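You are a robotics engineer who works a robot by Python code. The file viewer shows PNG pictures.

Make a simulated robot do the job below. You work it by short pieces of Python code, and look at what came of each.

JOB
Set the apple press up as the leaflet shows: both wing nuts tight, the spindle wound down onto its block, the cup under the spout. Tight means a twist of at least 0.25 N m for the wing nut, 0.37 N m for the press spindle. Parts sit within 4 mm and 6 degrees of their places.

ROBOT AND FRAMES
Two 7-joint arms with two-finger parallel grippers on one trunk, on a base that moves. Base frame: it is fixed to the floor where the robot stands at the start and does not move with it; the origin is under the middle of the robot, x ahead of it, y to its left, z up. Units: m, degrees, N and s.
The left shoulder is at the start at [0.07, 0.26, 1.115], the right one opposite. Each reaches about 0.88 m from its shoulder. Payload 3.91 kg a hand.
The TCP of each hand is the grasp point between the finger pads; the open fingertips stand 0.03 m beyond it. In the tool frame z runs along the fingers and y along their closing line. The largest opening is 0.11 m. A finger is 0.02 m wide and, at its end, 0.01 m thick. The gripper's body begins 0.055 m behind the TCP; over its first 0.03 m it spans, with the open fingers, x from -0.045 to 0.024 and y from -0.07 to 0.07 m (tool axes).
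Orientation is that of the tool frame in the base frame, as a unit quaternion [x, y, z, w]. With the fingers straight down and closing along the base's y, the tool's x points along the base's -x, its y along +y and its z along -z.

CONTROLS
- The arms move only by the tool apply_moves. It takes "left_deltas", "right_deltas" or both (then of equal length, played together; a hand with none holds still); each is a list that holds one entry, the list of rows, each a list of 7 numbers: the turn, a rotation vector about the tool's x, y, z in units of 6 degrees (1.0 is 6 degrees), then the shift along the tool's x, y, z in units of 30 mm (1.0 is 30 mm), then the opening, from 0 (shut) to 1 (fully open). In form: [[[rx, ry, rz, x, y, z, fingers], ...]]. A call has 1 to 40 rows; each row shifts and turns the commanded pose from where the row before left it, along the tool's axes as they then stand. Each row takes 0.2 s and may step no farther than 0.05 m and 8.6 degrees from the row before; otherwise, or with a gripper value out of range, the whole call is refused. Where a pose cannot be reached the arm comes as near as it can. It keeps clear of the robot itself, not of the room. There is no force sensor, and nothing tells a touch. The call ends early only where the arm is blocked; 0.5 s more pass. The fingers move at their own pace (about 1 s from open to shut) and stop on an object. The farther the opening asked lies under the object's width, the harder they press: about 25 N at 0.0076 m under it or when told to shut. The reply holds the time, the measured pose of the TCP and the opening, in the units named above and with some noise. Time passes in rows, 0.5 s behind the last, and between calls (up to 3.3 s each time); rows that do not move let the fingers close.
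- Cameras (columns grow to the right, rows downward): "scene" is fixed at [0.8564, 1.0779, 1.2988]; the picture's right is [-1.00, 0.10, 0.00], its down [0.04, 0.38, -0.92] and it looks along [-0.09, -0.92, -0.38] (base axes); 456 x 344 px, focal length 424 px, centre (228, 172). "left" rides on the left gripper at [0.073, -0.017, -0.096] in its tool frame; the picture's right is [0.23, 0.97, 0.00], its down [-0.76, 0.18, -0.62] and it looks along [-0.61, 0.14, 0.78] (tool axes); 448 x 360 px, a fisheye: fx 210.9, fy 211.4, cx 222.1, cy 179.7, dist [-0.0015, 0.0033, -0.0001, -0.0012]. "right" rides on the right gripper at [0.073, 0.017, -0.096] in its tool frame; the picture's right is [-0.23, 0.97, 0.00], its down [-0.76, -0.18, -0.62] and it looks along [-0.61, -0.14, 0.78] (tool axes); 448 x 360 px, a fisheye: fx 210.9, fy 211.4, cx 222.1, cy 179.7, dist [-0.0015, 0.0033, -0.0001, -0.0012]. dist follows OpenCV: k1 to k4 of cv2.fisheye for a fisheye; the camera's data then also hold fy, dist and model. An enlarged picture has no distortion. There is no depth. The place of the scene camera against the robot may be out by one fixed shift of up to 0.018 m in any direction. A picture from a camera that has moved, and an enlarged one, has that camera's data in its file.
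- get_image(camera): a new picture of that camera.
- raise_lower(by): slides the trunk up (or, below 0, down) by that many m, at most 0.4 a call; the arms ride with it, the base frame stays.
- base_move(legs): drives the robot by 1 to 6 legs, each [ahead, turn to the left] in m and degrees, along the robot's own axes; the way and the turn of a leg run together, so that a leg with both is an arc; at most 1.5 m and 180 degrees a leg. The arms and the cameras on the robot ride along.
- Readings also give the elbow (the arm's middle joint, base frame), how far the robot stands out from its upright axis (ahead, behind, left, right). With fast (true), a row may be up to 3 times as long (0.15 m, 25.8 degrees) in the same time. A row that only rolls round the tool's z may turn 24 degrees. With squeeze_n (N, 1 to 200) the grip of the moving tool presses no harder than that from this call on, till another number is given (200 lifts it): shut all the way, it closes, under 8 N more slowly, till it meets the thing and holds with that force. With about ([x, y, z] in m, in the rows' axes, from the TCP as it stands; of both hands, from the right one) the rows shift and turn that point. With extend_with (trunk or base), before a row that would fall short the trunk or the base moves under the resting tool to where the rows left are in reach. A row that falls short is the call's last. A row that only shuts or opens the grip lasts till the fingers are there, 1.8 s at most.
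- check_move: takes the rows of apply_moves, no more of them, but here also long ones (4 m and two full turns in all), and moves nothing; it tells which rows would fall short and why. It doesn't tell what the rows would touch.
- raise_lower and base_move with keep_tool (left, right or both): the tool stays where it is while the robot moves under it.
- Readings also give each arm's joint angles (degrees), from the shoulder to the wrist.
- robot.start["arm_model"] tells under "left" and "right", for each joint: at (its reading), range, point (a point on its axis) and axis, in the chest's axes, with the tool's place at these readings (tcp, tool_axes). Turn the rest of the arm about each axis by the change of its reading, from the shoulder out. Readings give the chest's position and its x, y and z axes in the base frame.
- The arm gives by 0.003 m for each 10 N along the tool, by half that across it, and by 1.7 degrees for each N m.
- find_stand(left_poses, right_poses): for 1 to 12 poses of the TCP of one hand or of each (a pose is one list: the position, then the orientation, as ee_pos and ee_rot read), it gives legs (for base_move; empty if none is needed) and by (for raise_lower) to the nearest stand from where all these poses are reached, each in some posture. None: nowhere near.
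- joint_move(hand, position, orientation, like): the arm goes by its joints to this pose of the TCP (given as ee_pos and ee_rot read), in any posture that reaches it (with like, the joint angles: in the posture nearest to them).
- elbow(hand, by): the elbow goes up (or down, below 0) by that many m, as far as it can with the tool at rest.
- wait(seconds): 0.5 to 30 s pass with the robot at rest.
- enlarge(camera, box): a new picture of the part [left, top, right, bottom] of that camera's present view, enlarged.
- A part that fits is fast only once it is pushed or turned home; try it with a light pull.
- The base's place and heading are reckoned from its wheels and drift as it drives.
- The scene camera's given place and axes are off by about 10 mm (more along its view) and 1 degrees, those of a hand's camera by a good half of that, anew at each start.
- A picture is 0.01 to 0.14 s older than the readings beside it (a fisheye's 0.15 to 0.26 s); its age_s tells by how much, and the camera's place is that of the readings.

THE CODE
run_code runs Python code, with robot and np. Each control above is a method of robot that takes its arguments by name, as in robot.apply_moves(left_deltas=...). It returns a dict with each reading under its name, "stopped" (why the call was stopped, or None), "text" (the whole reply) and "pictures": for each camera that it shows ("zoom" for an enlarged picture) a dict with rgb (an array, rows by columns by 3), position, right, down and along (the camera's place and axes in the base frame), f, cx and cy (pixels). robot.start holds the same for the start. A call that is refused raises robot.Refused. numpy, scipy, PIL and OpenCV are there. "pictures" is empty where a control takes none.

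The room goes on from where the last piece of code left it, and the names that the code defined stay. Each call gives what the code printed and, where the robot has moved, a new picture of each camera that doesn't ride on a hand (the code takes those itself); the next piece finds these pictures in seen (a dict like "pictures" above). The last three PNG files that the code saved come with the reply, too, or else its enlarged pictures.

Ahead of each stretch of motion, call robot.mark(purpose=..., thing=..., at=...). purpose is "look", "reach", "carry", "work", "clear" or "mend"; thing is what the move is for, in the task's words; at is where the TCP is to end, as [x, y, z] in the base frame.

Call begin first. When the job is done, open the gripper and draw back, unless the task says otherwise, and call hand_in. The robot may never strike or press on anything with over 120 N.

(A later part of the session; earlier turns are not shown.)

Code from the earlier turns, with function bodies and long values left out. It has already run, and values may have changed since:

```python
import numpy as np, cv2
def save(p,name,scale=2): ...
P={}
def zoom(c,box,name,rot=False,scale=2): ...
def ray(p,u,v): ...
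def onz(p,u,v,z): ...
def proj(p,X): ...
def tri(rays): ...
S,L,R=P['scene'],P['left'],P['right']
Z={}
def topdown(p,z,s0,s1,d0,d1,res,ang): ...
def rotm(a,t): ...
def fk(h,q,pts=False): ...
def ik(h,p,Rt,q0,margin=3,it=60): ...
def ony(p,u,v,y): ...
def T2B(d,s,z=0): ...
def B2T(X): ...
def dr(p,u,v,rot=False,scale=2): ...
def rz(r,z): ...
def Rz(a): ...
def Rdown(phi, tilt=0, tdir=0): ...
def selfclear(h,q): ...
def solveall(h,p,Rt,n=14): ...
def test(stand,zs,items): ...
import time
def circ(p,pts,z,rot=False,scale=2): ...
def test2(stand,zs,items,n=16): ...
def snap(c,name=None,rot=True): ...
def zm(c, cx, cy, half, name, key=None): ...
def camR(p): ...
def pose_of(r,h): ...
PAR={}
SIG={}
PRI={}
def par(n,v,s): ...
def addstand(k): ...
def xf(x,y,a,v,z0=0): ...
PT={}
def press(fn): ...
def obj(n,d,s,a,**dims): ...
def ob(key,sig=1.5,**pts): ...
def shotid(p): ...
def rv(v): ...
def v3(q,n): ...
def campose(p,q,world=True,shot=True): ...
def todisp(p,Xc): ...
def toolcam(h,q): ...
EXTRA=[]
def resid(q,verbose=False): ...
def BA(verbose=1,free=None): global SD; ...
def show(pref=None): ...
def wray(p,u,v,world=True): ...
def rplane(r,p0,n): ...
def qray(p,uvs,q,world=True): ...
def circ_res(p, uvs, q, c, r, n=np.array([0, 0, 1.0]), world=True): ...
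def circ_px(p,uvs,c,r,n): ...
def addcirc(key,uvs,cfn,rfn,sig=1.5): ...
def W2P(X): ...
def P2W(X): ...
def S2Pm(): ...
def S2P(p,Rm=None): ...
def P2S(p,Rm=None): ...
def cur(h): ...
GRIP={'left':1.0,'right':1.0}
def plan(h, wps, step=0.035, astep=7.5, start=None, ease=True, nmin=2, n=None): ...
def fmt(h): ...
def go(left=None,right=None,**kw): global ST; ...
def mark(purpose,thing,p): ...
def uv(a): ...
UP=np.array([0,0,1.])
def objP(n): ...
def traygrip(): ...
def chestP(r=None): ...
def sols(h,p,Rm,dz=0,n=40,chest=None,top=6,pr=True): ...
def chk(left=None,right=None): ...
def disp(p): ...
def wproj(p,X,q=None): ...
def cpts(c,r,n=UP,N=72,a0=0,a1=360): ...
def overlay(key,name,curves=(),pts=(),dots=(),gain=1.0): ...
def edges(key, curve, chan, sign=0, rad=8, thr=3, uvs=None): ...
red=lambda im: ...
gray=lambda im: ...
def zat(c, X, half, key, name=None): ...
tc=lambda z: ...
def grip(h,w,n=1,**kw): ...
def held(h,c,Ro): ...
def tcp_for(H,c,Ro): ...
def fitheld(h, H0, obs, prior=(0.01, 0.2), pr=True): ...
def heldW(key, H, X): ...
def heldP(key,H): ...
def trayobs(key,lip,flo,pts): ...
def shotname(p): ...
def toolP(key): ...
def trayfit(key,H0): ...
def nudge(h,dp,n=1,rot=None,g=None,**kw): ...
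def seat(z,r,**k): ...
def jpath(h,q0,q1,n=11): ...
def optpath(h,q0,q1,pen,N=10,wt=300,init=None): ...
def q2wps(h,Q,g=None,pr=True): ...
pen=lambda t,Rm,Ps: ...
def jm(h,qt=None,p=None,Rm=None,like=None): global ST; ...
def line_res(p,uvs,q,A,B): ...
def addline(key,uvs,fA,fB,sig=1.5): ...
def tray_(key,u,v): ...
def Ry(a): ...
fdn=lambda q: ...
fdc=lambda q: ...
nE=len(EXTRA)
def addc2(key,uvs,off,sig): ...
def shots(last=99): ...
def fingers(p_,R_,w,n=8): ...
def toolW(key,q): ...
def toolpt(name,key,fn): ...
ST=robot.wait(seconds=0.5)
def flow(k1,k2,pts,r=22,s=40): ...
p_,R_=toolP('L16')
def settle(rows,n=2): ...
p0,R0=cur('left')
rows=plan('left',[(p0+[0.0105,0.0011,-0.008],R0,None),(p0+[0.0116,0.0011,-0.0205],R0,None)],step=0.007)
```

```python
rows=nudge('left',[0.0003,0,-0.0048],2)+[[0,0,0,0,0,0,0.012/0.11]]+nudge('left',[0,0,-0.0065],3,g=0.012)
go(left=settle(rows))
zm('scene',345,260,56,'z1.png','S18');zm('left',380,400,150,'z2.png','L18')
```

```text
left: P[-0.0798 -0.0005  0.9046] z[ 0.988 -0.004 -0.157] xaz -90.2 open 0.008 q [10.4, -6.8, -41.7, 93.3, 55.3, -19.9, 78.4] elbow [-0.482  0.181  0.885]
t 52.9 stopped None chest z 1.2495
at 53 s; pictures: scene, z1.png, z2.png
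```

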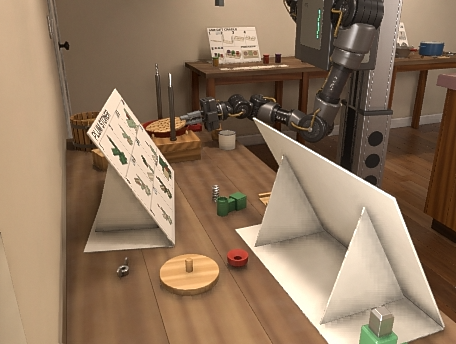

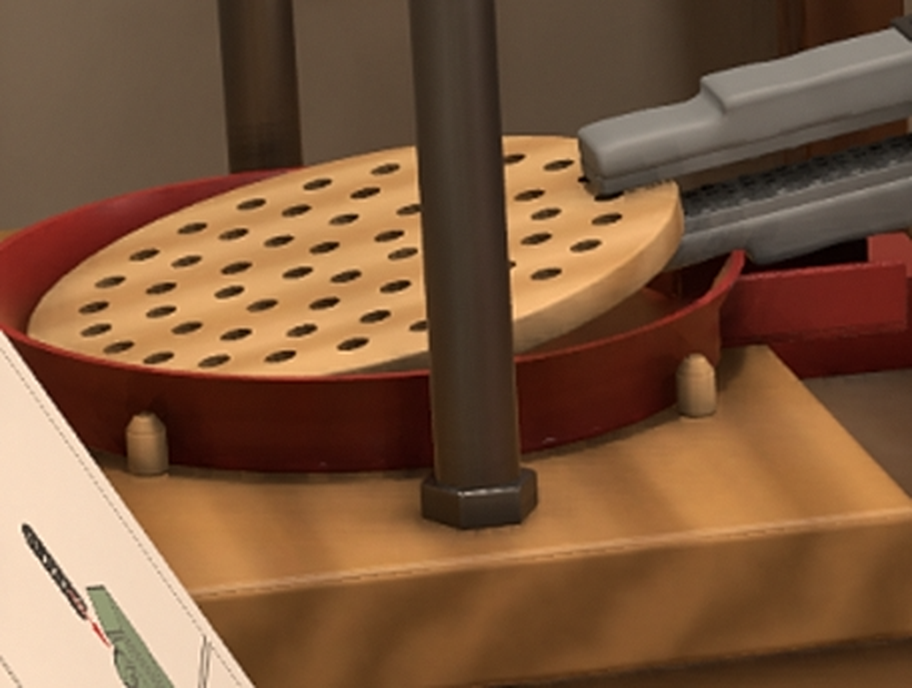

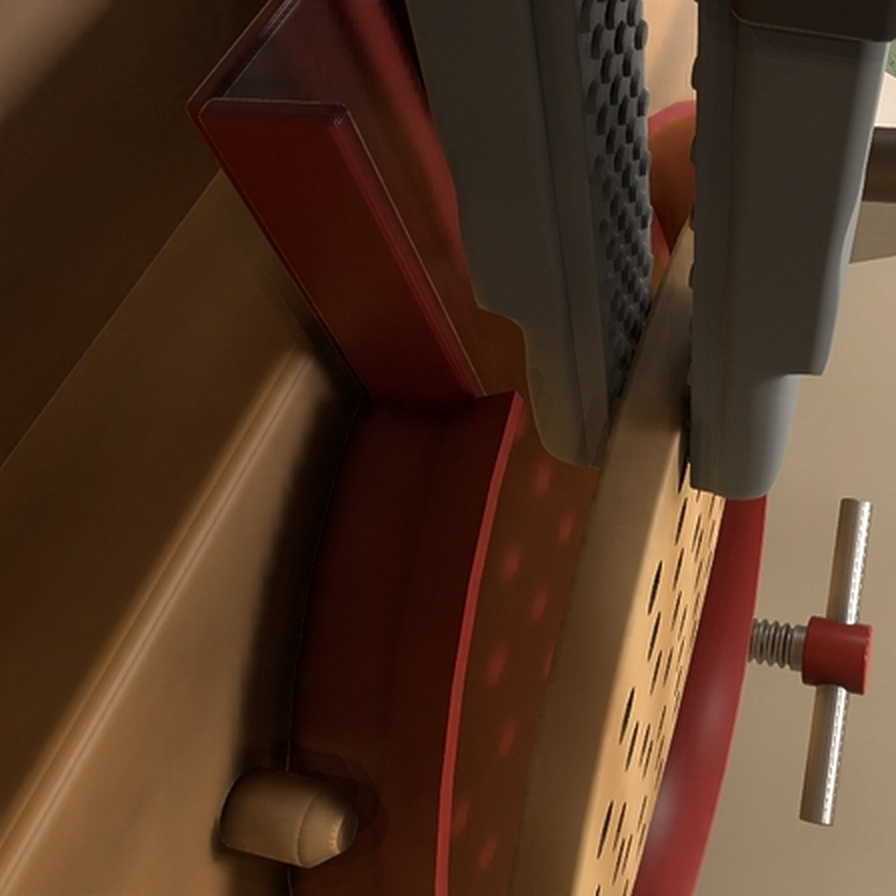

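```python
ob('L18',sig=3,pinFR=(349,825),cap=(868,660),s2R=(340,116),s2Rb=(186,107))
s_=shotname(Z['L18']);BA(free=lambda n:n.startswith(s_+'_'))
p_,R_=toolP('L18');print(p_,R_);shots(1)
# spout inner walls from the top view L2sp
for nm,uv_ in [('L out',(400,203)),('L in',(400,232)),('R in',(400,628)),('R out',(400,673)),('lipL',(603,152)),('lipL in',(632,154)),('lipR',(686,603)),('lipR in',(715,592))]:
    X=rz(wray('L2sp',*uv_),PAR['zt']+(0.0148 if 'lip' not in nm else 0.0208));v=rotm([0,0,1],-PAR['tya'])@(X-[PAR['tyx'],PAR['tyy'],0]);print(nm,np.round(v[:2]*1000,1))
zm('right',125,520,36,'z1.png','R18');zm('scene',395,250,38,'z2.png','S18a');zm('left',365,330,55,'z3.png','L18a')
```

```text
p bkFL [ 4.9 -0.3]
L2sp spL [ 0.5 10.1]
R15 s2R [-0.9 -5.5]
rms 0.7888179457252052
[-0.0825 -0.0002  0.904 ] [[-0.003  -0.1564  0.9877]
 [-1.     -0.004  -0.0037]
 [ 0.0045 -0.9877 -0.1564]]
L18 1 [-2.4 -0.2 -0.5] [-0.07  0.04  0.05]
L out [-96.2  16.8]
L in [-96.5  14.5]
R in [-100.4  -14. ]
R out [-100.8  -16.9]
lipL [-79.6  17.5]
lipL in [-77.  17.]
lipR [-79.6 -16.8]
lipR in [-77.  -16.6]
at 53 s; pictures: z1.png, z2.png, z3.png
```

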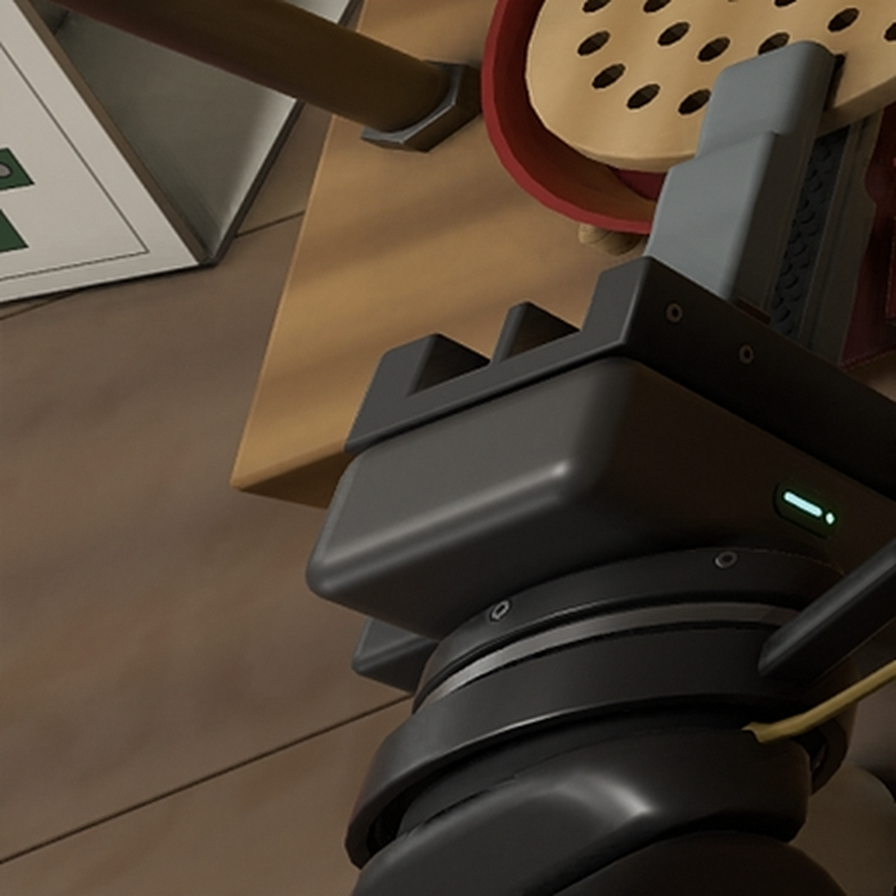

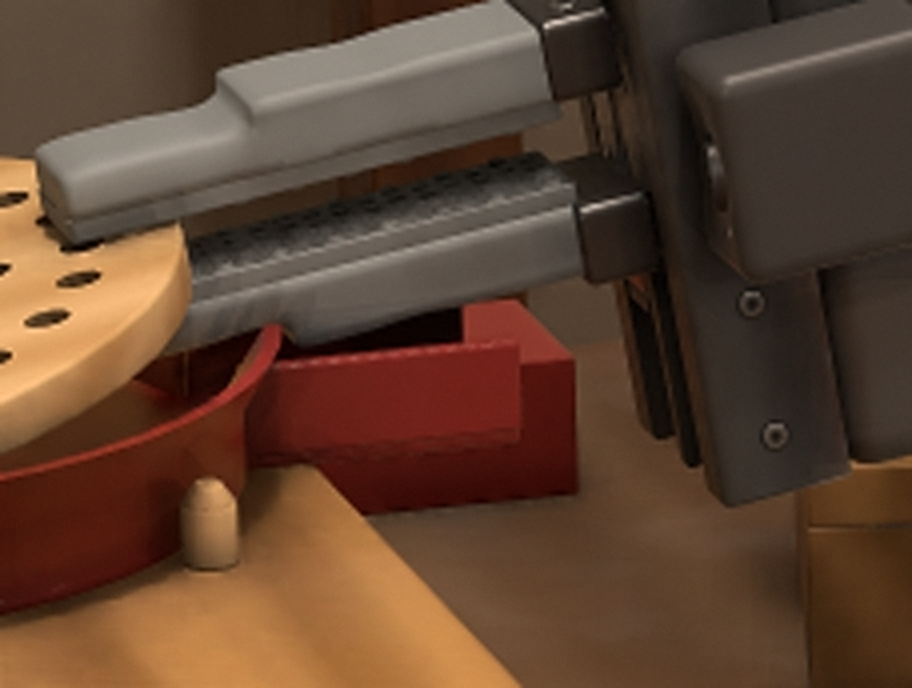

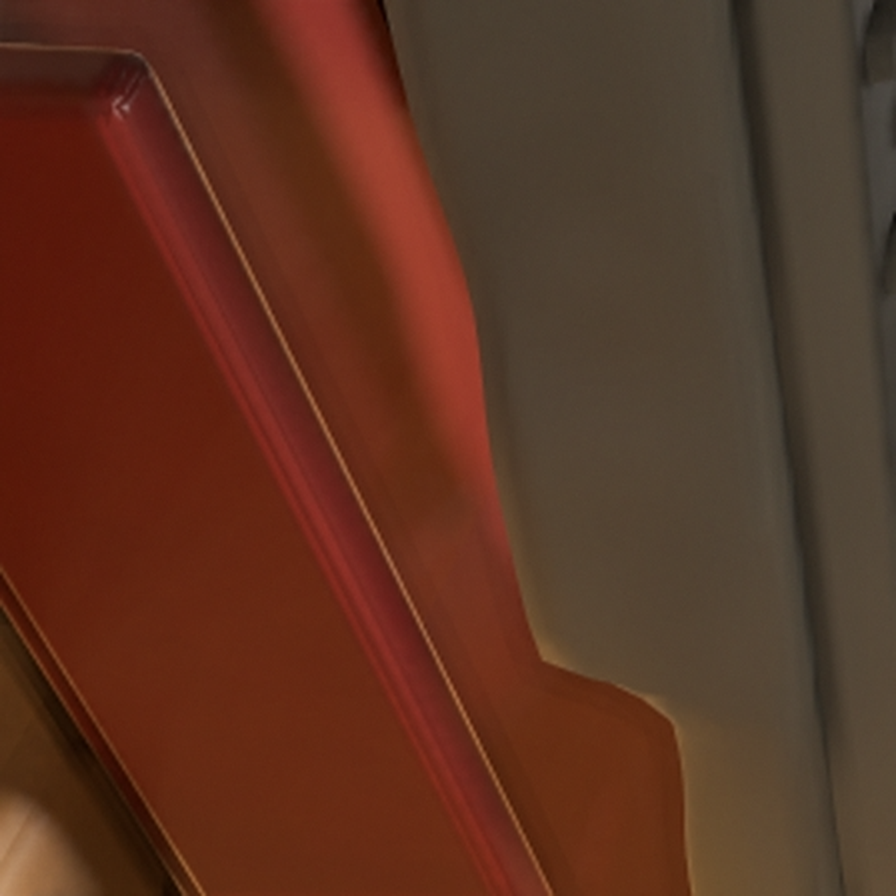

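```python
mark('mend','drain plate',[-0.08,0,0.906])
rows=nudge('left',[0,0,0.0115],3,g=0.0)
go(left=settle(rows))
zm('scene',345,260,56,'z1.png','S19');zm('left',380,400,150,'z2.png','L19');zm('scene',395,250,38,'z3.png','S19a')
```

```text
left: P[-0.0796  0.0001  0.9052] z[ 0.986 -0.003 -0.169] xaz -90.2 open 0.007 q [10.4, -7.1, -41.6, 94.2, 55.6, -21.1, 77.0] elbow [-0.483  0.176  0.885]
t 54.0 stopped None chest z 1.2502
at 54 s; pictures: scene, z1.png, z2.png, z3.png
```

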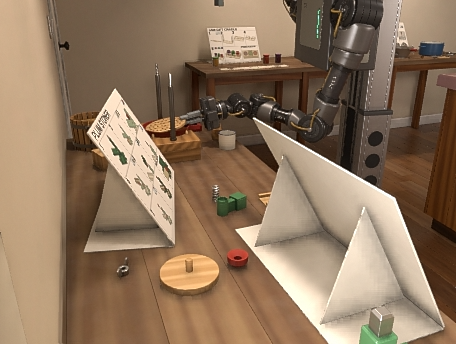

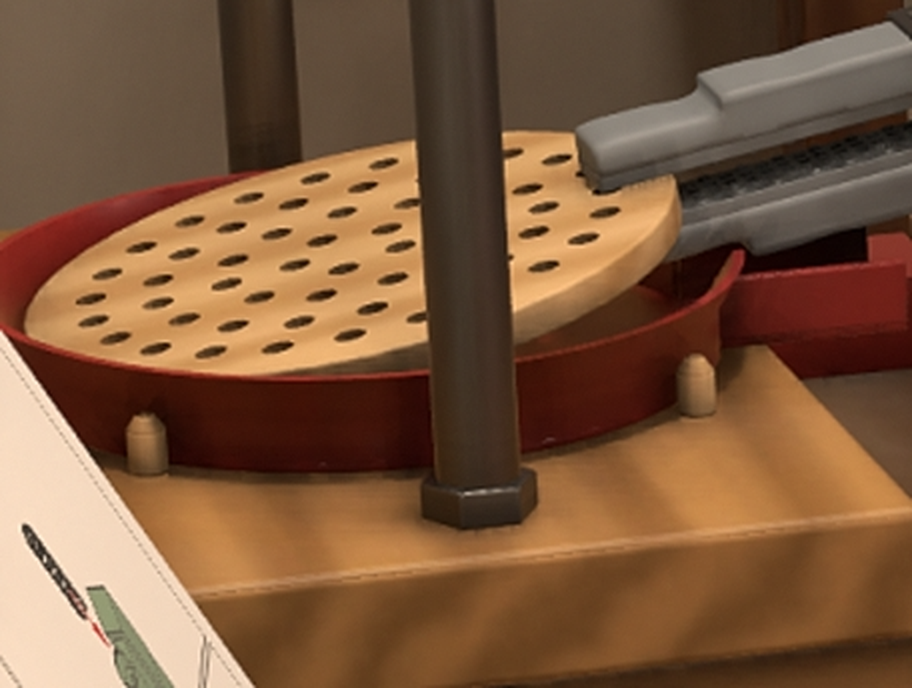

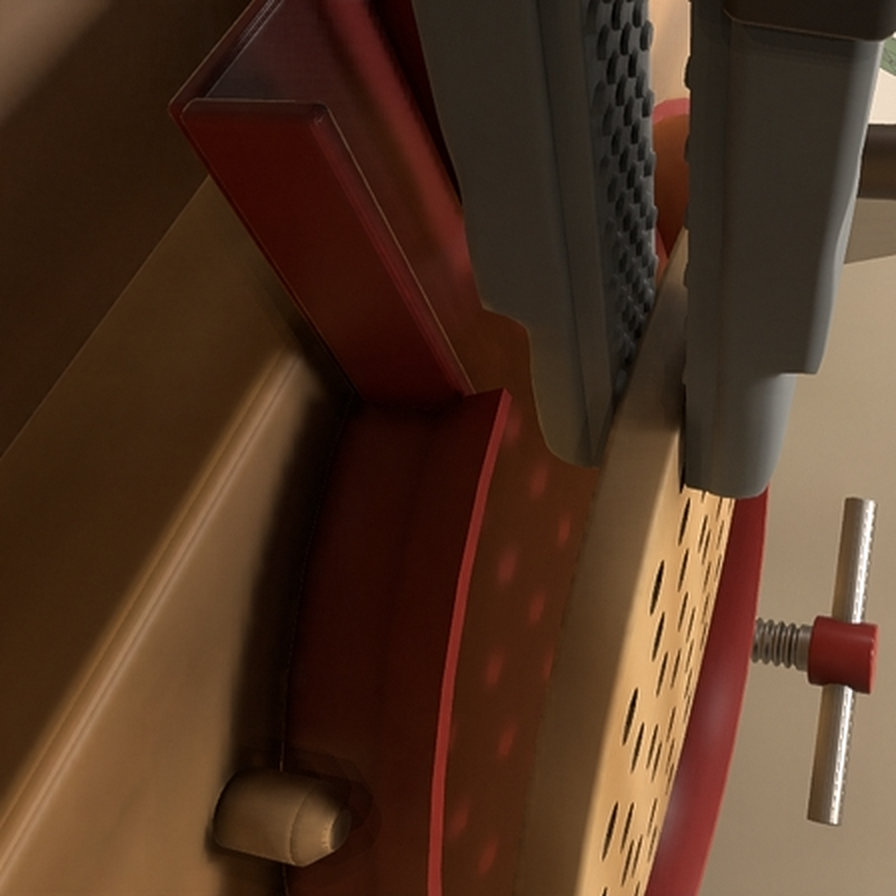

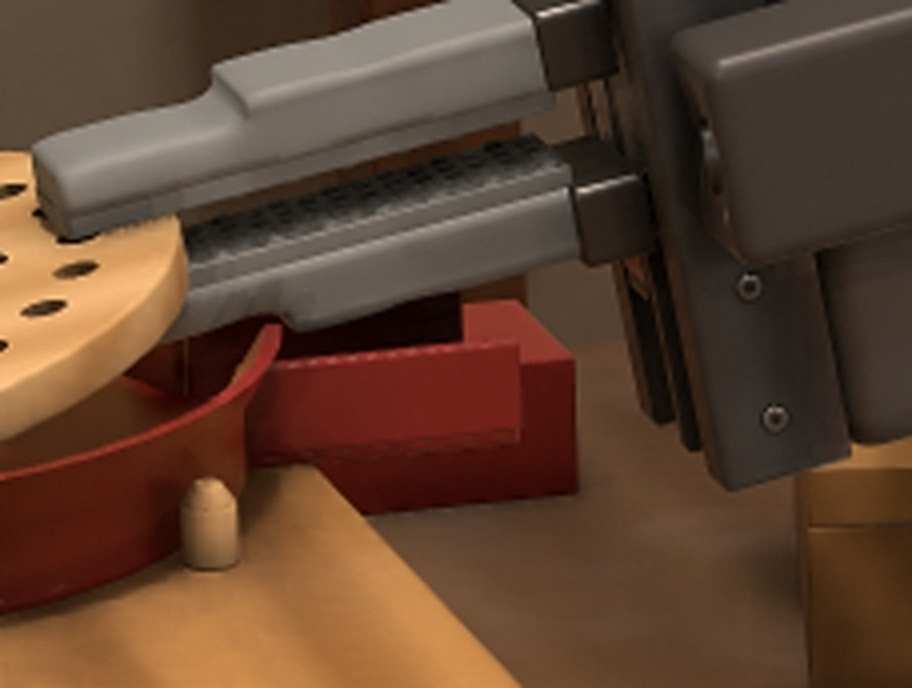

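```python
p0,R0=cur('left');E=p0+R0@[0,0.0036,0.011]+[0.0012,0,0.0012]
def rel(th,w,back=0):
    Rm=Ry(th)@R0;return (E-Rm@[0,w/2,0.011+back],Rm,w)
mark('clear','drain plate',rel(23,0.018,0.04)[0])
GRIP['left']=0.0105/0.11
rows=plan('left',[rel(0.5,0.011)],n=1)+plan('left',[rel(8,0.013),rel(15,0.0155),rel(23,0.018)],start=rel(0.5,0.011)[:2],astep=5)
GRIP['left']=0.018/0.11
rows+=plan('left',[rel(23,0.018,0.035)],start=rel(23,0.018)[:2],n=4,ease=False)
GRIP['left']=0
if chk(left=rows):
    go(left=settle(rows))
    zm('scene',345,260,56,'z1.png','S20');zm('right',130,470,60,'z2.png','R20');pl=snap('left','l.png')
```

```text
CHK left hand would fall short: row 10, 11, 12 (row 10: the arm would meet the robot's body; short by 0.006 m and 0.0 degrees; another posture of the arm reaches the last pose; with extend_with the robot looks for a place from which the rows are in reach)
at 54 s; pictures: scene
```

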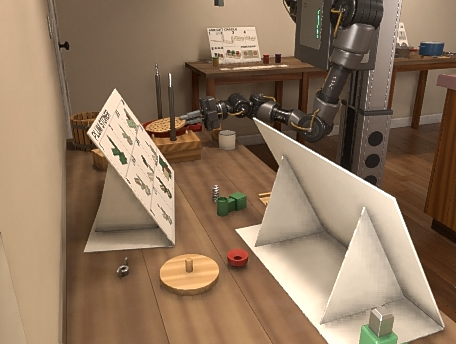

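```python
def rel(th,w,back=0,yaw=0):
    Rm=Rz(yaw)@Ry(th)@R0;return (E-Rm@[0,w/2,0.011+back],Rm,w)
for yw in (-10,-16,-22):
    GRIP['left']=0.0105/0.11
    rows=plan('left',[rel(0.5,0.011)],n=1)+plan('left',[rel(8,0.013,0,yw/3),rel(15,0.0165,0,yw*2/3),rel(22,0.02,0,yw)],start=rel(0.5,0.011)[:2],astep=6)
    GRIP['left']=0.02/0.11
    rows+=plan('left',[rel(22,0.02,0.034,yw)],start=rel(22,0.02,0,yw)[:2],n=4,ease=False)
    GRIP['left']=0
    if chk(left=rows): print(yw);break
```

```text
CHK every row is in reach
-10
at 54 s; pictures: scene
```

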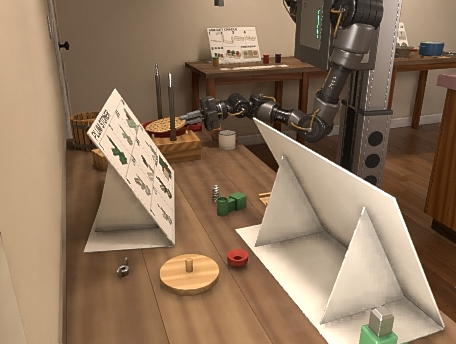

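```python
go(left=settle(rows))
zm('scene',345,260,56,'z1.png','S20');zm('right',130,470,60,'z2.png','R20');pl=snap('left','l.png')
```

```text
left: P[-0.1004  0.0064  0.9336] z[ 0.835 -0.155 -0.528] xaz -100.2 open 0.02 q [16.7, -6.3, -41.9, 110.0, 72.3, -58.3, 51.8] elbow [-0.443  0.176  0.896]
t 56.8 stopped None chest z 1.25
at 57 s; pictures: scene, z1.png, z2.png, l.png
```

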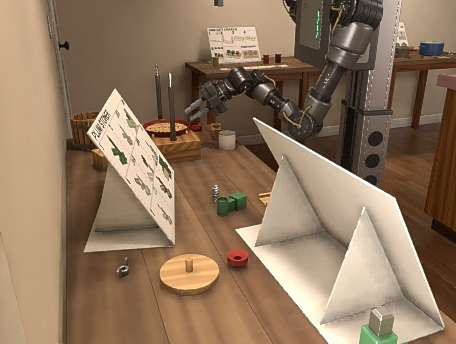

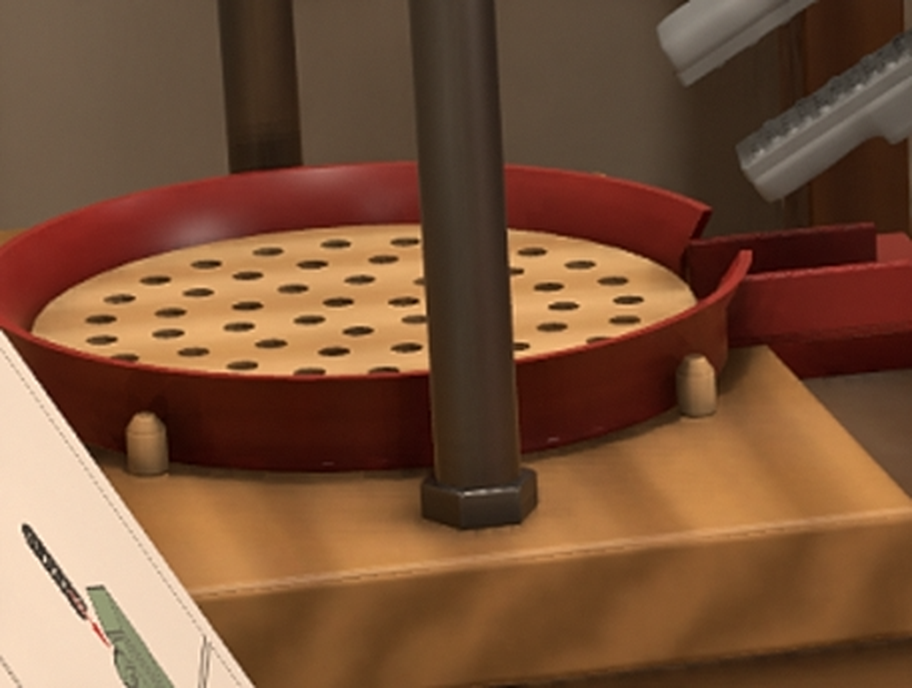

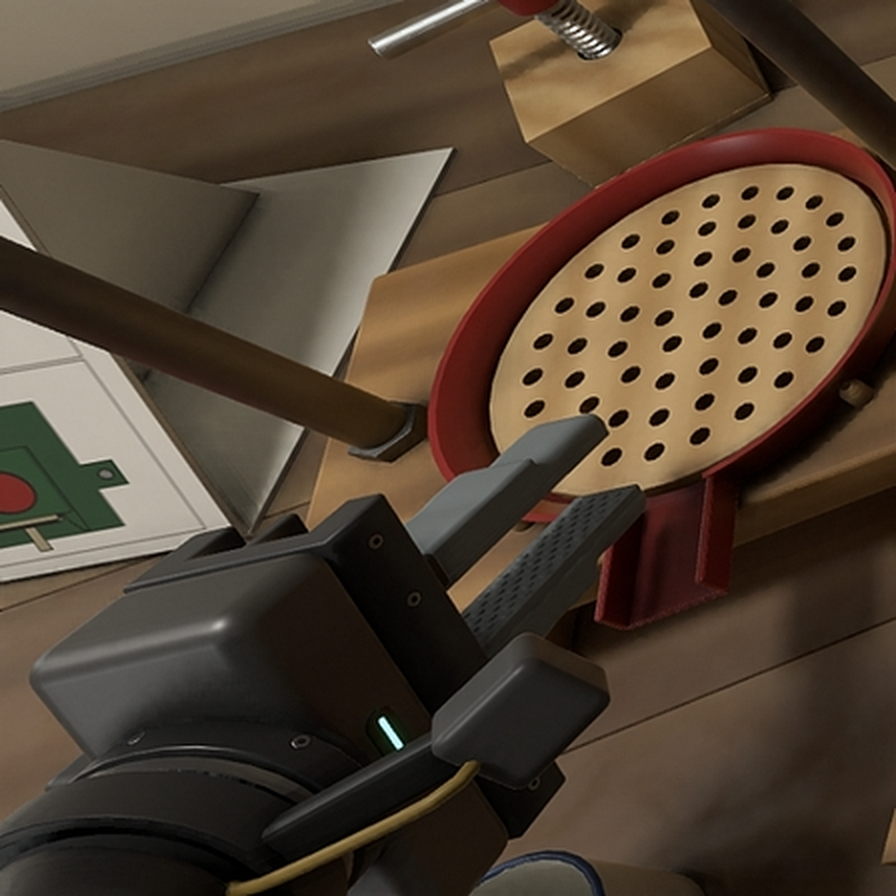

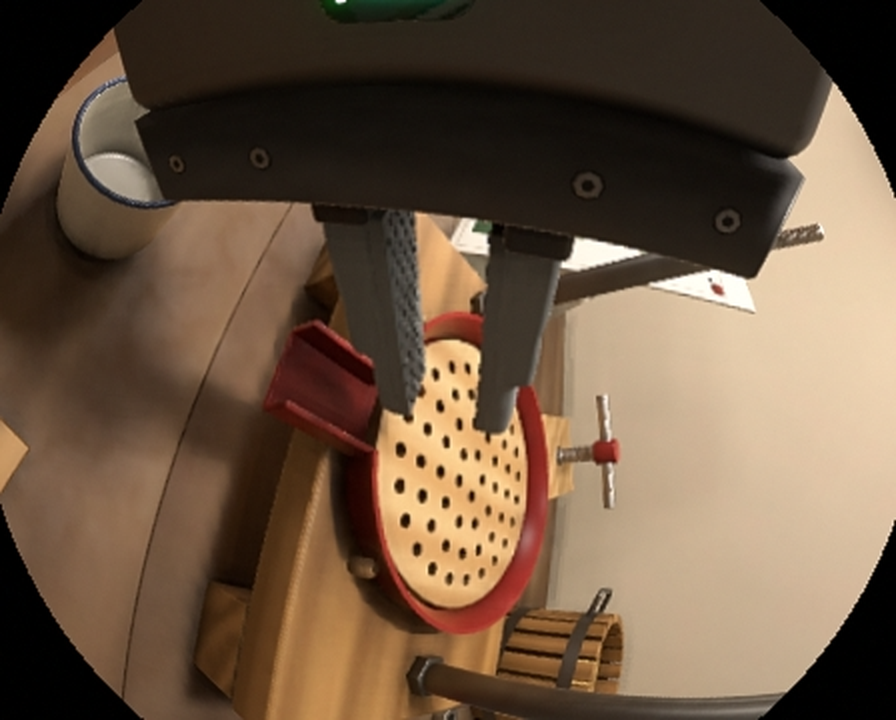

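```python
zm('left',440,480,175,'z1.png','L20');zm('left',565,645,70,'z2.png','L20b');zm('right',150,480,50,'z3.png','R20a')
```

```text
at 57 s; pictures: z1.png, z2.png, z3.png
```

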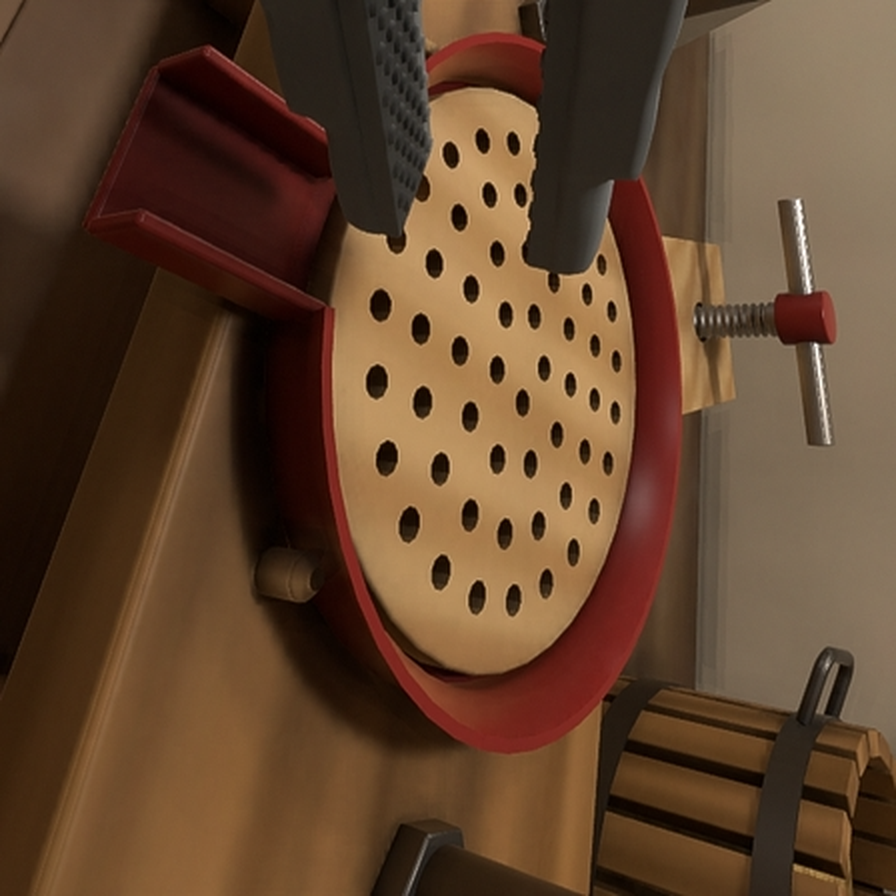

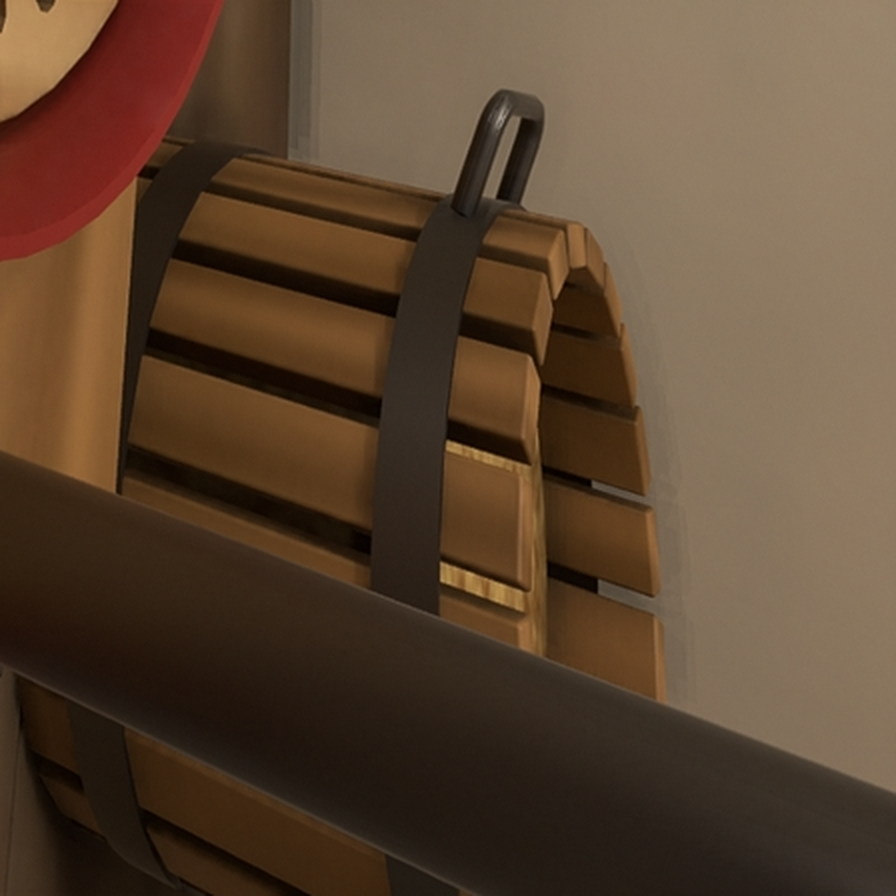

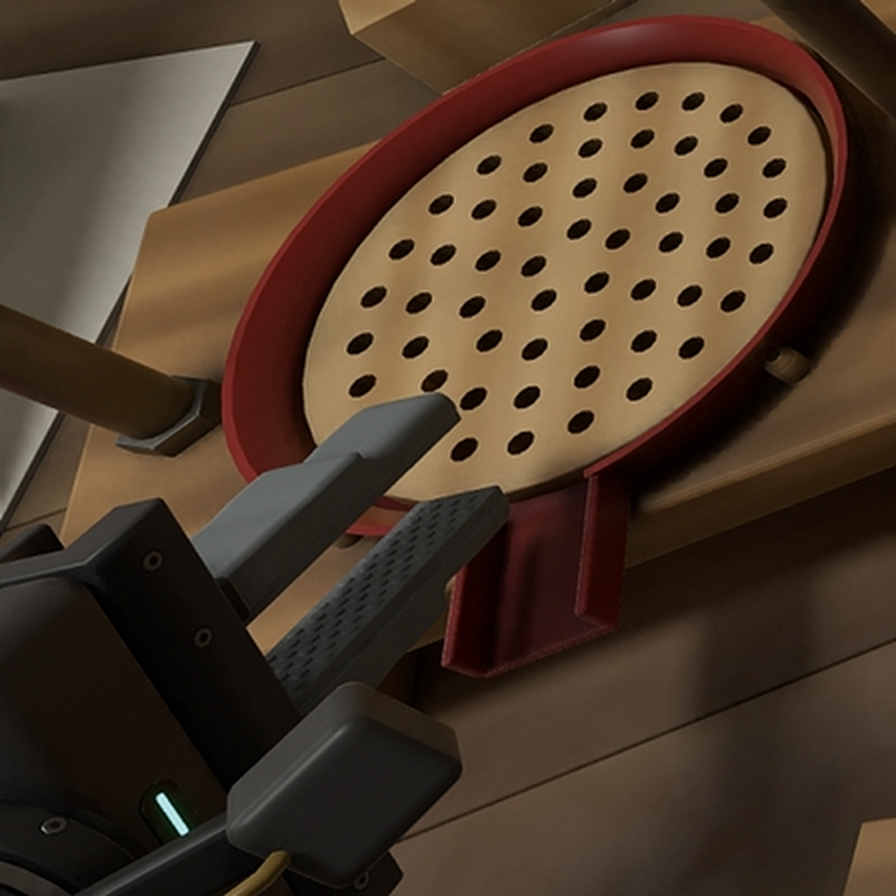

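```python
def freecirc(n,c,s=(.01,.01,.01,.05,.05)):
    c_=P2W(c)
    for k_,v_,s_ in zip('xyzab',list(c_)+[0,0],s): par(n+k_,v_,s_)
    return (lambda q:np.array([q[n+'x'],q[n+'y'],q[n+'z']])),(lambda q:rotm([0,0,1],q['pa'])@rv([q[n+'a'],q[n+'b'],0])@UP)
def addfc(key,uvs,fc,off,rfn,sig=2):
    shotname(Z[key]);EXTRA.append(lambda q:circ_res(Z[key],uvs,q,fc[0](q)+fc[1](q)*off(q),rfn(q),fc[1](q))/sig)
def rep(n): print(n,'P',np.round(W2P([PAR[n+'x'],PAR[n+'y'],PAR[n+'z']-PAR['zt']-PAR['hb']])*1000,1),'tilt',np.round(np.degrees([PAR[n+'a'],PAR[n+'b']]),1),'sd',np.round([SD[n+k]*1000 for k in 'xyz'],1))
def only(*pref,keys=()):
    ss=tuple(shotname(Z[k])+'_' for k in keys);return lambda n:n.startswith(tuple(pref)+ss)
p3=freecirc('p3',[0,0,0.880]);t3=obj('t3',0.835,-.552,1.5,z=.069)
for n_,v_ in (('t3x',PAR['px']),('t3y',PAR['py'])): PAR[n_]=PRI[n_]=v_
z0=lambda q:0;Rd=lambda q:q['dpR']
addfc('L20',[(480,86),(440,97),(525,103),(620,262),(635,360),(632,470),(605,580),(555,646),(490,675),(430,657),(385,605)],p3,z0,Rd,2.5)
addfc('R20a',[(303,380),(335,278),(420,176),(530,97),(690,62),(790,88),(826,160),(808,240),(400,500)],p3,z0,Rd,2.5)
addfc('S20',[(33,325),(100,274),(220,238),(380,223),(560,233),(660,263),(696,300)],p3,z0,Rd,2.5)
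tl=t3(lambda q:(0,0,q['t3z']+q['tyh']))
addcirc('L20',[(490,32),(440,52),(645,185),(675,300),(683,420),(665,565),(620,675),(560,735),(505,753),(450,733),(390,675),(345,570),(325,450)],tl,lambda q:q['tyR'],2.5)
addcirc('R20a',[(222,390),(260,277),(350,168),(470,80),(600,25),(700,15),(800,45),(845,120),(245,478)],tl,lambda q:q['tyR'],2.5)
addcirc('S20',[(60,217),(200,178),(380,161),(560,167),(700,203),(100,363),(300,380),(560,358),(680,319)],tl,lambda q:q['tyR'],2.5)
for n_,sy,zz in (('s3L',1,1),('s3R',-1,1),('s3Lb',1,0),('s3Rb',-1,0)): PT[n_]=t3(lambda q,sy=sy,zz=zz:(-q['tyL'],sy*q['tyw'],q['t3z']+zz*q['tyhs']))
ob('L20',sig=3,s3L=(208,44),s3R=(142,216),s3Rb=(83,228),pinFR=(318,578),cap=(828,317),hoBL=(720,243),hoBR=(736,399))
ob('R20a',sig=2.5,s3L=(441,663),s3Rb=(618,630),pinFR=(773,357),BL=(151,212),hoFL=(350,33));ob('S20',sig=2.5,s3R=(873,223))
ba=obj('ba',1.07,-.70,90,R=.068,h=.11,hr=.09,hw=.02,hz=.09,pz=.088,ri=.06)
addcirc('L1bask',[(350,92),(420,89),(495,99),(560,120),(625,157),(675,205),(703,250),(711,295),(190,250),(205,300),(250,345),(315,382),(390,402),(475,417),(550,418)],ba(lambda q:(0,0,q['bah'])),lambda q:q['baR'],4)
addcirc('L1bask',[(145,580),(190,628),(245,665),(315,690),(390,703)],ba(lambda q:(0,0,0)),lambda q:q['baR'],4)
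addcirc('L1bask',[(240,222),(310,193),(400,181),(500,196),(600,262)],ba(lambda q:(0,0,q['bapz'])),lambda q:q['bari'],4);SIG['bari']=.001
addcirc('e',[(216,153),(255,128),(335,106),(430,98),(260,181),(345,187)],ba(lambda q:(0,0,q['bah'])),lambda q:q['baR'],3)
addcirc('e',[(260,420),(330,440),(385,443)],ba(lambda q:(0,0,0)),lambda q:q['baR'],3)
addcirc('L20b',[(612,275),(632,360),(648,450),(659,550),(665,660),(555,235),(535,300),(527,400),(520,520)],ba(lambda q:(0,0,q['bah'])),lambda q:q['baR'],4)
addcirc('L8b',[(400,88),(440,125),(463,155),(490,192),(513,235),(532,283),(545,330),(352,110),(362,150),(380,200),(410,255),(445,305)],ba(lambda q:(0,0,q['bah'])),lambda q:q['baR'],4)
for n_,sx,sy in (('hLF',1,1),('hLB',1,-1),('hRF',-1,1),('hRB',-1,-1)): PT[n_]=ba(lambda q,sx=sx,sy=sy:(sx*q['bahr'],sy*q['bahw'],q['bahz']))
ob('L1bask',sig=3,hLB=(100,224),hLF=(104,303),hRB=(762,254),hRF=(787,338));ob('L20b',sig=3,hLF=(503,100),hLB=(535,105));ob('L8b',sig=3,hLF=(300,33),hLB=(319,27),hRF=(550,432),hRB=(556,398))
t0=time.time();BA(free=only('p3','t3','ba',keys=('L20','R20a','L8')));print(time.time()-t0)
rep('p3');print(objP('t3'),PAR['t3z']-PAR['hb']);print(objP('ba'));show('ba');shots(2)
```

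```text
p bkFL [ 4.9 -0.3]
L2sp spL [ 0.5 10.1]
R15 s2R [-0.9 -5.5]
L8b hRB [-2.7 -7.5]
rms 0.7822153731685605
15.731875658035278
p3 P [-0.  -0.4 11.7] tilt [-0.2 -0.2] sd [0.3 0.3 0.3]
(array([-0.0003, -0.0003,  0.8002]), np.float64(-1.2200764983652068)) 0.0008716244037516169
(array([ 0.2433, -0.1459,  0.8002]), np.float64(89.63144865360803))
bax 1215.9±0.5; bay -432.9±0.3; baa 1816.3±6.5; baR 69.2±0.3; bah 107.5±0.4; bahr 91.4±0.3; bahw 16.8±0.6; bahz 96.4±0.5; bapz 83.3±1.2; bari 60.1±0.9
R20 1 [-0.   0.1  0. ] [0.05 0.02 0.03]
L20 1 [-1.5  0.9 -1. ] [ 0.07 -0.03  0.07]
at 57 s; pictures: none, as the robot has not moved
```

```python
ZT=PAR['zt'];ZB=ZT+PAR['hb']
def selfclear(h,q):
    t,Rt,Ps,As=fk(h,q,True)
    pts=[Ps[3]+(Ps[4]-Ps[3])*a for a in np.linspace(0,1,5)]+[Ps[2]+(Ps[3]-Ps[2])*a for a in (0.3,0.6)]+[Ps[5],Ps[6],t-Rt[:,2]*0.09,t+Rt@np.array([0.05,0,-0.1])]
    pts=np.array(pts)
    def box(lo,hi): return np.linalg.norm(np.maximum(np.maximum(np.array(lo)-pts,pts-np.array(hi)),0),axis=1).min()
    return min(box([-.12,-.16,-.18],[.125,.16,.1]),box([-.2,-.08,-1.2],[-.02,.08,0]))-0.055
for k_ in ('f',): pass
Sx=dict(P['scene']);Sx.update(cam='scene',stand=0);Z['S0']=Sx
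print('plate',W2P(rz(wray('S0',379,543),ZT+0.014)),'nut1',W2P(rz(wray('S0',246,541),ZT+0.012)),'nut2',W2P(rz(wray('L1base',762,403),ZT+0.012)))
for k_,uv_ in (('f',(0,0)),): pass
print('leg',W2P(onz(R,392/2,237/2,0)),W2P(onz(R,612/2,133/2,0)))
ch=(np.array([-0.41,0.13,1.25]),Rz(0))
for nm,h,p_,R_ in [('basket','right',(0.243,-0.146,0.916),Rdown(90)),('basket-','right',(0.243,-0.146,0.916),Rdown(-90)),('basket mid','right',(0.17,0,1.02),Rdown(0)),('basket place','right',(0,0,0.995),Rdown(0)),
  ('plate','left',(0.11,0.735,0.85),Rdown(0)),('plate place','left',(0,0,1.01),Rdown(0)),('nut1','left',(0.23,0.68,0.835),Rdown(0)),('nutL','left',(0,0.108,1.12),Rdown(0)),('block','right',(-0.212,-0.097,0.845),Rdown(90)),('beam','right',(-0.048,-0.198,0.835),Rdown(0)),('spindle','right',(0.206,0.078,0.92),Rdown(90)),('spindle top','right',(0,0,1.18),Rdown(0)),('cup','right',(-0.205,0.053,0.86),Rdown(0))]:
    print(nm);sols(h,p_,R_,chest=ch,n=16,top=2)
```

```text
plate [0.1142 0.7408 0.8142] nut1 [0.2344 0.6913 0.8122] nut2 [ 0.1313 -0.1792  0.8122]
leg [-0.1979 -0.1841  0.    ] [-0.2131  0.5768  0.    ]
basket
    [  95   18 -126   58  -63   22 -136] margin 21 self 0.145 elbow [ 0.03 -0.22  1.27] j5 [ 0.22 -0.13  1.18]
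    [ 97 -14 130  60  59  24 -50] margin 9 self 0.091 elbow [ 0.03 -0.06  1.27] j5 [ 0.22 -0.17  1.18]
basket-
    [  95   18 -124   58  -64   21   43] margin 20 self 0.146 elbow [ 0.03 -0.22  1.26] j5 [ 0.22 -0.13  1.18]
    [ 97 -14 130  60  58  24 129] margin 9 self 0.092 elbow [ 0.03 -0.06  1.28] j5 [ 0.22 -0.17  1.18]
basket mid
    [ 111   10 -123   85  -62   23  -15] margin 22 self 0.123 elbow [ 0.02 -0.17  1.37] j5 [0.14 0.01 1.28]
basket place
    [ 112   15 -119  126  -59    5   16] margin 18 self 0.133 elbow [ 0.01 -0.2   1.38] j5 [-0.01 -0.    1.26]
plate
    [ 87  20 123  57  61  15   8] margin 23 self 0.158 elbow [0.   0.55 1.22] j5 [0.09 0.74 1.11]
    [  85   55 -117   57  -62   14  -84] margin 22 self 0.206 elbow [-0.1   0.68  1.21] j5 [0.11 0.72 1.12]
plate place
    [ 103  -20 -101   85  -76   14   15] margin 3 self 0.067 elbow [-0.    0.23  1.32] j5 [-0.02  0.    1.28]
nut1
    [ 56  20  15  28  21 -86 134] margin 26 self 0.141 elbow [-0.03  0.53  1.08] j5 [0.18 0.62 1.03]
nutL
    [ 128   -4 -109  108  -57   29   24] margin 19 self 0.072 elbow [-0.04  0.34  1.47] j5 [-0.03  0.12  1.38]
block
beam
    [ 96 -16 140 125  44 -21  -8] margin 7 self 0.087 elbow [ 0.03 -0.04  1.26] j5 [-0.02 -0.2   1.1 ]
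spindle
    [  95   -5 -124   58  -63   22 -113] margin 18 self 0.101 elbow [ 0.03 -0.07  1.27] j5 [0.18 0.09 1.18]
spindle top
    [ 138   19 -114  123  -60   34   14] margin 21 self 0.119 elbow [-0.08 -0.23  1.51] j5 [-0.04 -0.01  1.43]
cup
    [  86  -17 -127  141  -69  -30   63] margin 3 self 0.027 elbow [0.01 0.   1.21] j5 [-0.19  0.09  1.12]
at 57 s; pictures: none, as the robot has not moved
```

```python
c,C=chestP()
def rob(x,y,z): return np.r_[(c+C@[x,y,0])[:2],z]
print('right');qs=sols('right',rob(0.47,-0.27,1.20),C@Rdown(-90),n=24,top=4)
qR=[q_ for q_ in qs if q_[0]>60 and q_[2]<0][0];jpath('right',ST['right_joint angles'],qR)
print('left');qs=sols('left',rob(0.42,0.27,1.20),C@Rdown(0),n=24,top=4)
qL=[q_ for q_ in qs if q_[0]>60 and q_[2]<0][0];jpath('left',ST['left_joint angles'],qL)
```

```text
right
    [ 142   32 -128  113  -68   37   73] margin 16 self 0.150 elbow [-0.47 -0.47  1.5 ] j5 [-0.3  -0.31  1.45]
0.0 tcp [-0.32 -0.37  1.3 ] z [ 0.  0. -1.] wr [-0.32 -0.37  1.49] el [-0.56 -0.46  1.55] self 0.15
0.1 tcp [-0.36 -0.46  1.31] z [ 0.1  0.1 -1. ] wr [-0.39 -0.48  1.5 ] el [-0.66 -0.51  1.53] self 0.18
0.2 tcp [-0.4  -0.52  1.28] z [ 0.3  0.2 -0.9] wr [-0.46 -0.57  1.46] el [-0.73 -0.56  1.46] self 0.21
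0.3 tcp [-0.42 -0.54  1.23] z [ 0.4  0.4 -0.8] wr [-0.49 -0.62  1.39] el [-0.75 -0.59  1.39] self 0.22
0.4 tcp [-0.4  -0.52  1.18] z [ 0.4  0.6 -0.7] wr [-0.47 -0.63  1.32] el [-0.74 -0.62  1.31] self 0.24
0.5 tcp [-0.36 -0.47  1.15] z [ 0.3  0.7 -0.6] wr [-0.42 -0.6   1.27] el [-0.68 -0.63  1.26] self 0.24
0.6 tcp [-0.32 -0.41  1.14] z [ 0.2  0.8 -0.6] wr [-0.35 -0.55  1.26] el [-0.61 -0.63  1.24] self 0.23
0.7 tcp [-0.29 -0.34  1.14] z [ 0.   0.7 -0.7] wr [-0.3  -0.48  1.27] el [-0.53 -0.61  1.27] self 0.22
0.8 tcp [-0.27 -0.31  1.15] z [-0.1  0.6 -0.8] wr [-0.26 -0.41  1.3 ] el [-0.48 -0.58  1.33] self 0.20
0.9 tcp [-0.26 -0.3   1.16] z [-0.1  0.3 -0.9] wr [-0.25 -0.36  1.34] el [-0.45 -0.53  1.42] self 0.18
1.0 tcp [-0.26 -0.33  1.2 ] z [-0.  0. -1.] wr [-0.26 -0.33  1.39] el [-0.47 -0.47  1.5 ] self 0.15
left
    [ 146   36 -125  124  -67   37   -9] margin 17 self 0.159 elbow [-0.33  0.43  1.51] j5 [-0.26  0.21  1.45]
    [-39 141  64 124 -75  36  -9] margin 6 self 0.165 elbow [-0.32  0.44  1.48] j5 [-0.26  0.21  1.45]
0.0 tcp [-0.1   0.01  0.93] z [ 0.8 -0.2 -0.5] wr [-0.26  0.04  1.03] el [-0.44  0.18  0.9 ] self 0.02
0.1 tcp [-0.06 -0.05  1.09] z [ 1.  -0.3 -0.1] wr [-0.24  0.01  1.11] el [-0.37  0.19  0.93] self 0.04
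0.2 tcp [-0.09 -0.12  1.22] z [ 0.8 -0.5  0.3] wr [-0.25 -0.02  1.17] el [-0.3   0.2   0.98] self 0.07
0.3 tcp [-0.17 -0.17  1.3 ] z [ 0.5 -0.7  0.5] wr [-0.26 -0.04  1.2 ] el [-0.24  0.22  1.05] self 0.10
0.4 tcp [-0.25 -0.21  1.31] z [ 0.1 -0.9  0.4] wr [-0.27 -0.04  1.23] el [-0.2   0.24  1.12] self 0.12
0.5 tcp [-0.3  -0.22  1.27] z [-0.2 -1.   0.2] wr [-0.27 -0.03  1.24] el [-0.18  0.26  1.2 ] self 0.14
0.6 tcp [-0.31 -0.19  1.21] z [-0.3 -0.9 -0.2] wr [-0.25 -0.01  1.25] el [-0.18  0.29  1.28] self 0.15
0.7 tcp [-0.28 -0.12  1.16] z [-0.2 -0.8 -0.6] wr [-0.23  0.03  1.27] el [-0.2   0.32  1.35] self 0.15
0.8 tcp [-0.24 -0.02  1.14] z [-0.1 -0.5 -0.9] wr [-0.21  0.08  1.3 ] el [-0.23  0.35  1.42] self 0.15
0.9 tcp [-0.21  0.1   1.16] z [-0.  -0.2 -1. ] wr [-0.2   0.14  1.34] el [-0.28  0.39  1.47] self 0.15
1.0 tcp [-0.21  0.21  1.2 ] z [-0. -0. -1.] wr [-0.21  0.21  1.39] el [-0.33  0.43  1.51] self 0.16
at 57 s; pictures: none, as the robot has not moved
```

```python
pen=lambda t,Rm,Ps:[1500*max(0,0.97-t[2]),1500*max(0,(t+0.03*Rm[:,2])[0]+0.12)]
qL=np.array([128,48,-118,122,-68,22,-5.])
Q=optpath('left',ST['left_joint angles'],qL,pen,wt=450,N=8)
w=q2wps('left',Q,0.04)
rows=plan('left',w,astep=7.8);print(len(rows))
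if len(rows)<=40: chk(left=rows)
```

```text
[ 20  12 -58 123  59 -62  45] tcp [-0.14  0.    0.97] z [ 0.8 -0.4 -0.4] el [-0.41  0.29  0.9 ] self 0.08
[ 30  28 -70 126  41 -59  39] tcp [-0.14  0.01  0.98] z [ 0.8 -0.5 -0.3] el [-0.35  0.38  0.95] self 0.13
[ 43  40 -79 128  22 -52  33] tcp [-0.14  0.02  1.  ] z [ 0.7 -0.6 -0.3] el [-0.31  0.44  1.03] self 0.17
[ 57  50 -86 128   3 -41  27] tcp [-0.14  0.04  1.01] z [ 0.6 -0.7 -0.3] el [-0.29  0.48  1.11] self 0.19
[ 73  55 -92 129 -15 -29  20] tcp [-0.14  0.07  1.03] z [ 0.5 -0.8 -0.5] el [-0.28  0.51  1.18] self 0.20
[ 89  57 -98 128 -32 -15  14] tcp [-0.15  0.1   1.04] z [ 0.3 -0.7 -0.6] el [-0.28  0.52  1.24] self 0.21
[ 103   56 -103  126  -47   -2    8] tcp [-0.15  0.14  1.06] z [ 0.2 -0.6 -0.8] el [-0.28  0.51  1.3 ] self 0.21
[ 117   53 -110  124  -59   11    1] tcp [-0.16  0.18  1.09] z [ 0.1 -0.4 -0.9] el [-0.28  0.5   1.35] self 0.20
[ 128   48 -118  122  -68   22   -5] tcp [-0.17  0.22  1.12] z [ 0.  -0.2 -1. ] el [-0.29  0.48  1.41] self 0.19
36
CHK every row is in reach
at 57 s; pictures: scene
```

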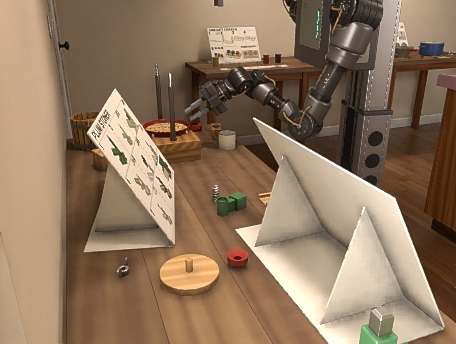

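```python
w2=w[:-1]+[(np.array([-0.175,0.225,1.14]),w[-1][1],0.04),(np.array([-0.19,0.245,1.195]),Rdown(-8),0.04)]
rows=plan('left',w2,astep=8.1);print(len(rows))
mark('clear','drain plate',w2[-1][0])
if len(rows)<=40 and chk(left=rows):
    go(left=rows)
    mark('reach','basket',(0.243,-0.146,0.916))
    qs=sols('right',rob(0.45,-0.37,1.21),C@Rdown(-90),n=24,top=4);qR=[q_ for q_ in qs if q_[0]>60 and q_[2]<0][0]
    jpath('right',ST['right_joint angles'],qR,6)
```

```text
36
CHK every row is in reach
left: P[-0.1904  0.2448  1.1963] z[ 0.004  0.007 -1.   ] xaz -7.8 open 0.0404 q [137.3, 43.0, -114.5, 119.4, -82.7, 33.4, -16.6] elbow [-0.309  0.459  1.46 ]
t 64.5 stopped None chest z 1.2503
    [ 150   42 -138  112  -74   37   57] margin 9 self 0.172 elbow [-0.53 -0.51  1.49] j5 [-0.33 -0.39  1.46]
    [149 -14 133 114  45  42  84] margin 9 self 0.041 elbow [-0.43 -0.22  1.56] j5 [-0.35 -0.41  1.46]
    [-29 139  40 113 -71  38  58] margin 8 self 0.170 elbow [-0.53 -0.51  1.5 ] j5 [-0.33 -0.39  1.46]
0.0 tcp [-0.32 -0.37  1.3 ] z [ 0. -0. -1.] wr [-0.32 -0.37  1.49] el [-0.56 -0.46  1.55] self 0.15
0.2 tcp [-0.42 -0.53  1.29] z [ 0.3  0.2 -0.9] wr [-0.47 -0.57  1.47] el [-0.73 -0.55  1.47] self 0.20
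0.4 tcp [-0.42 -0.54  1.18] z [ 0.4  0.5 -0.8] wr [-0.49 -0.64  1.33] el [-0.76 -0.61  1.32] self 0.23
0.6 tcp [-0.35 -0.45  1.13] z [ 0.2  0.7 -0.7] wr [-0.39 -0.58  1.26] el [-0.65 -0.63  1.25] self 0.24
0.8 tcp [-0.3  -0.38  1.14] z [-0.   0.5 -0.8] wr [-0.3  -0.48  1.3 ] el [-0.53 -0.6   1.33] self 0.21
1.0 tcp [-0.3  -0.43  1.21] z [-0.  0. -1.] wr [-0.3  -0.43  1.4 ] el [-0.53 -0.51  1.49] self 0.17
at 65 s; pictures: scene
```

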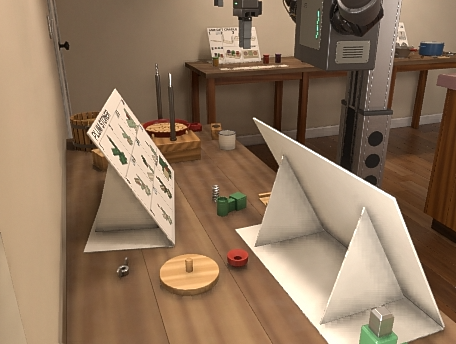

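```python
qs=sols('right',rob(0.46,-0.33,1.19),C@Rdown(-90),n=24,top=1);qR=[q_ for q_ in qs if q_[0]>60 and q_[2]<0][0]
try: jm('right',qR)
except robot.Refused as e_: print('refused',e_)
```

```text
[ 144   39 -132  114  -71   35   65] margin 13 self 0.167 elbow [-0.5  -0.5   1.49] j5 [-0.32 -0.36  1.44]
refused it found no way there; nothing moved
at 65 s; pictures: scene
```

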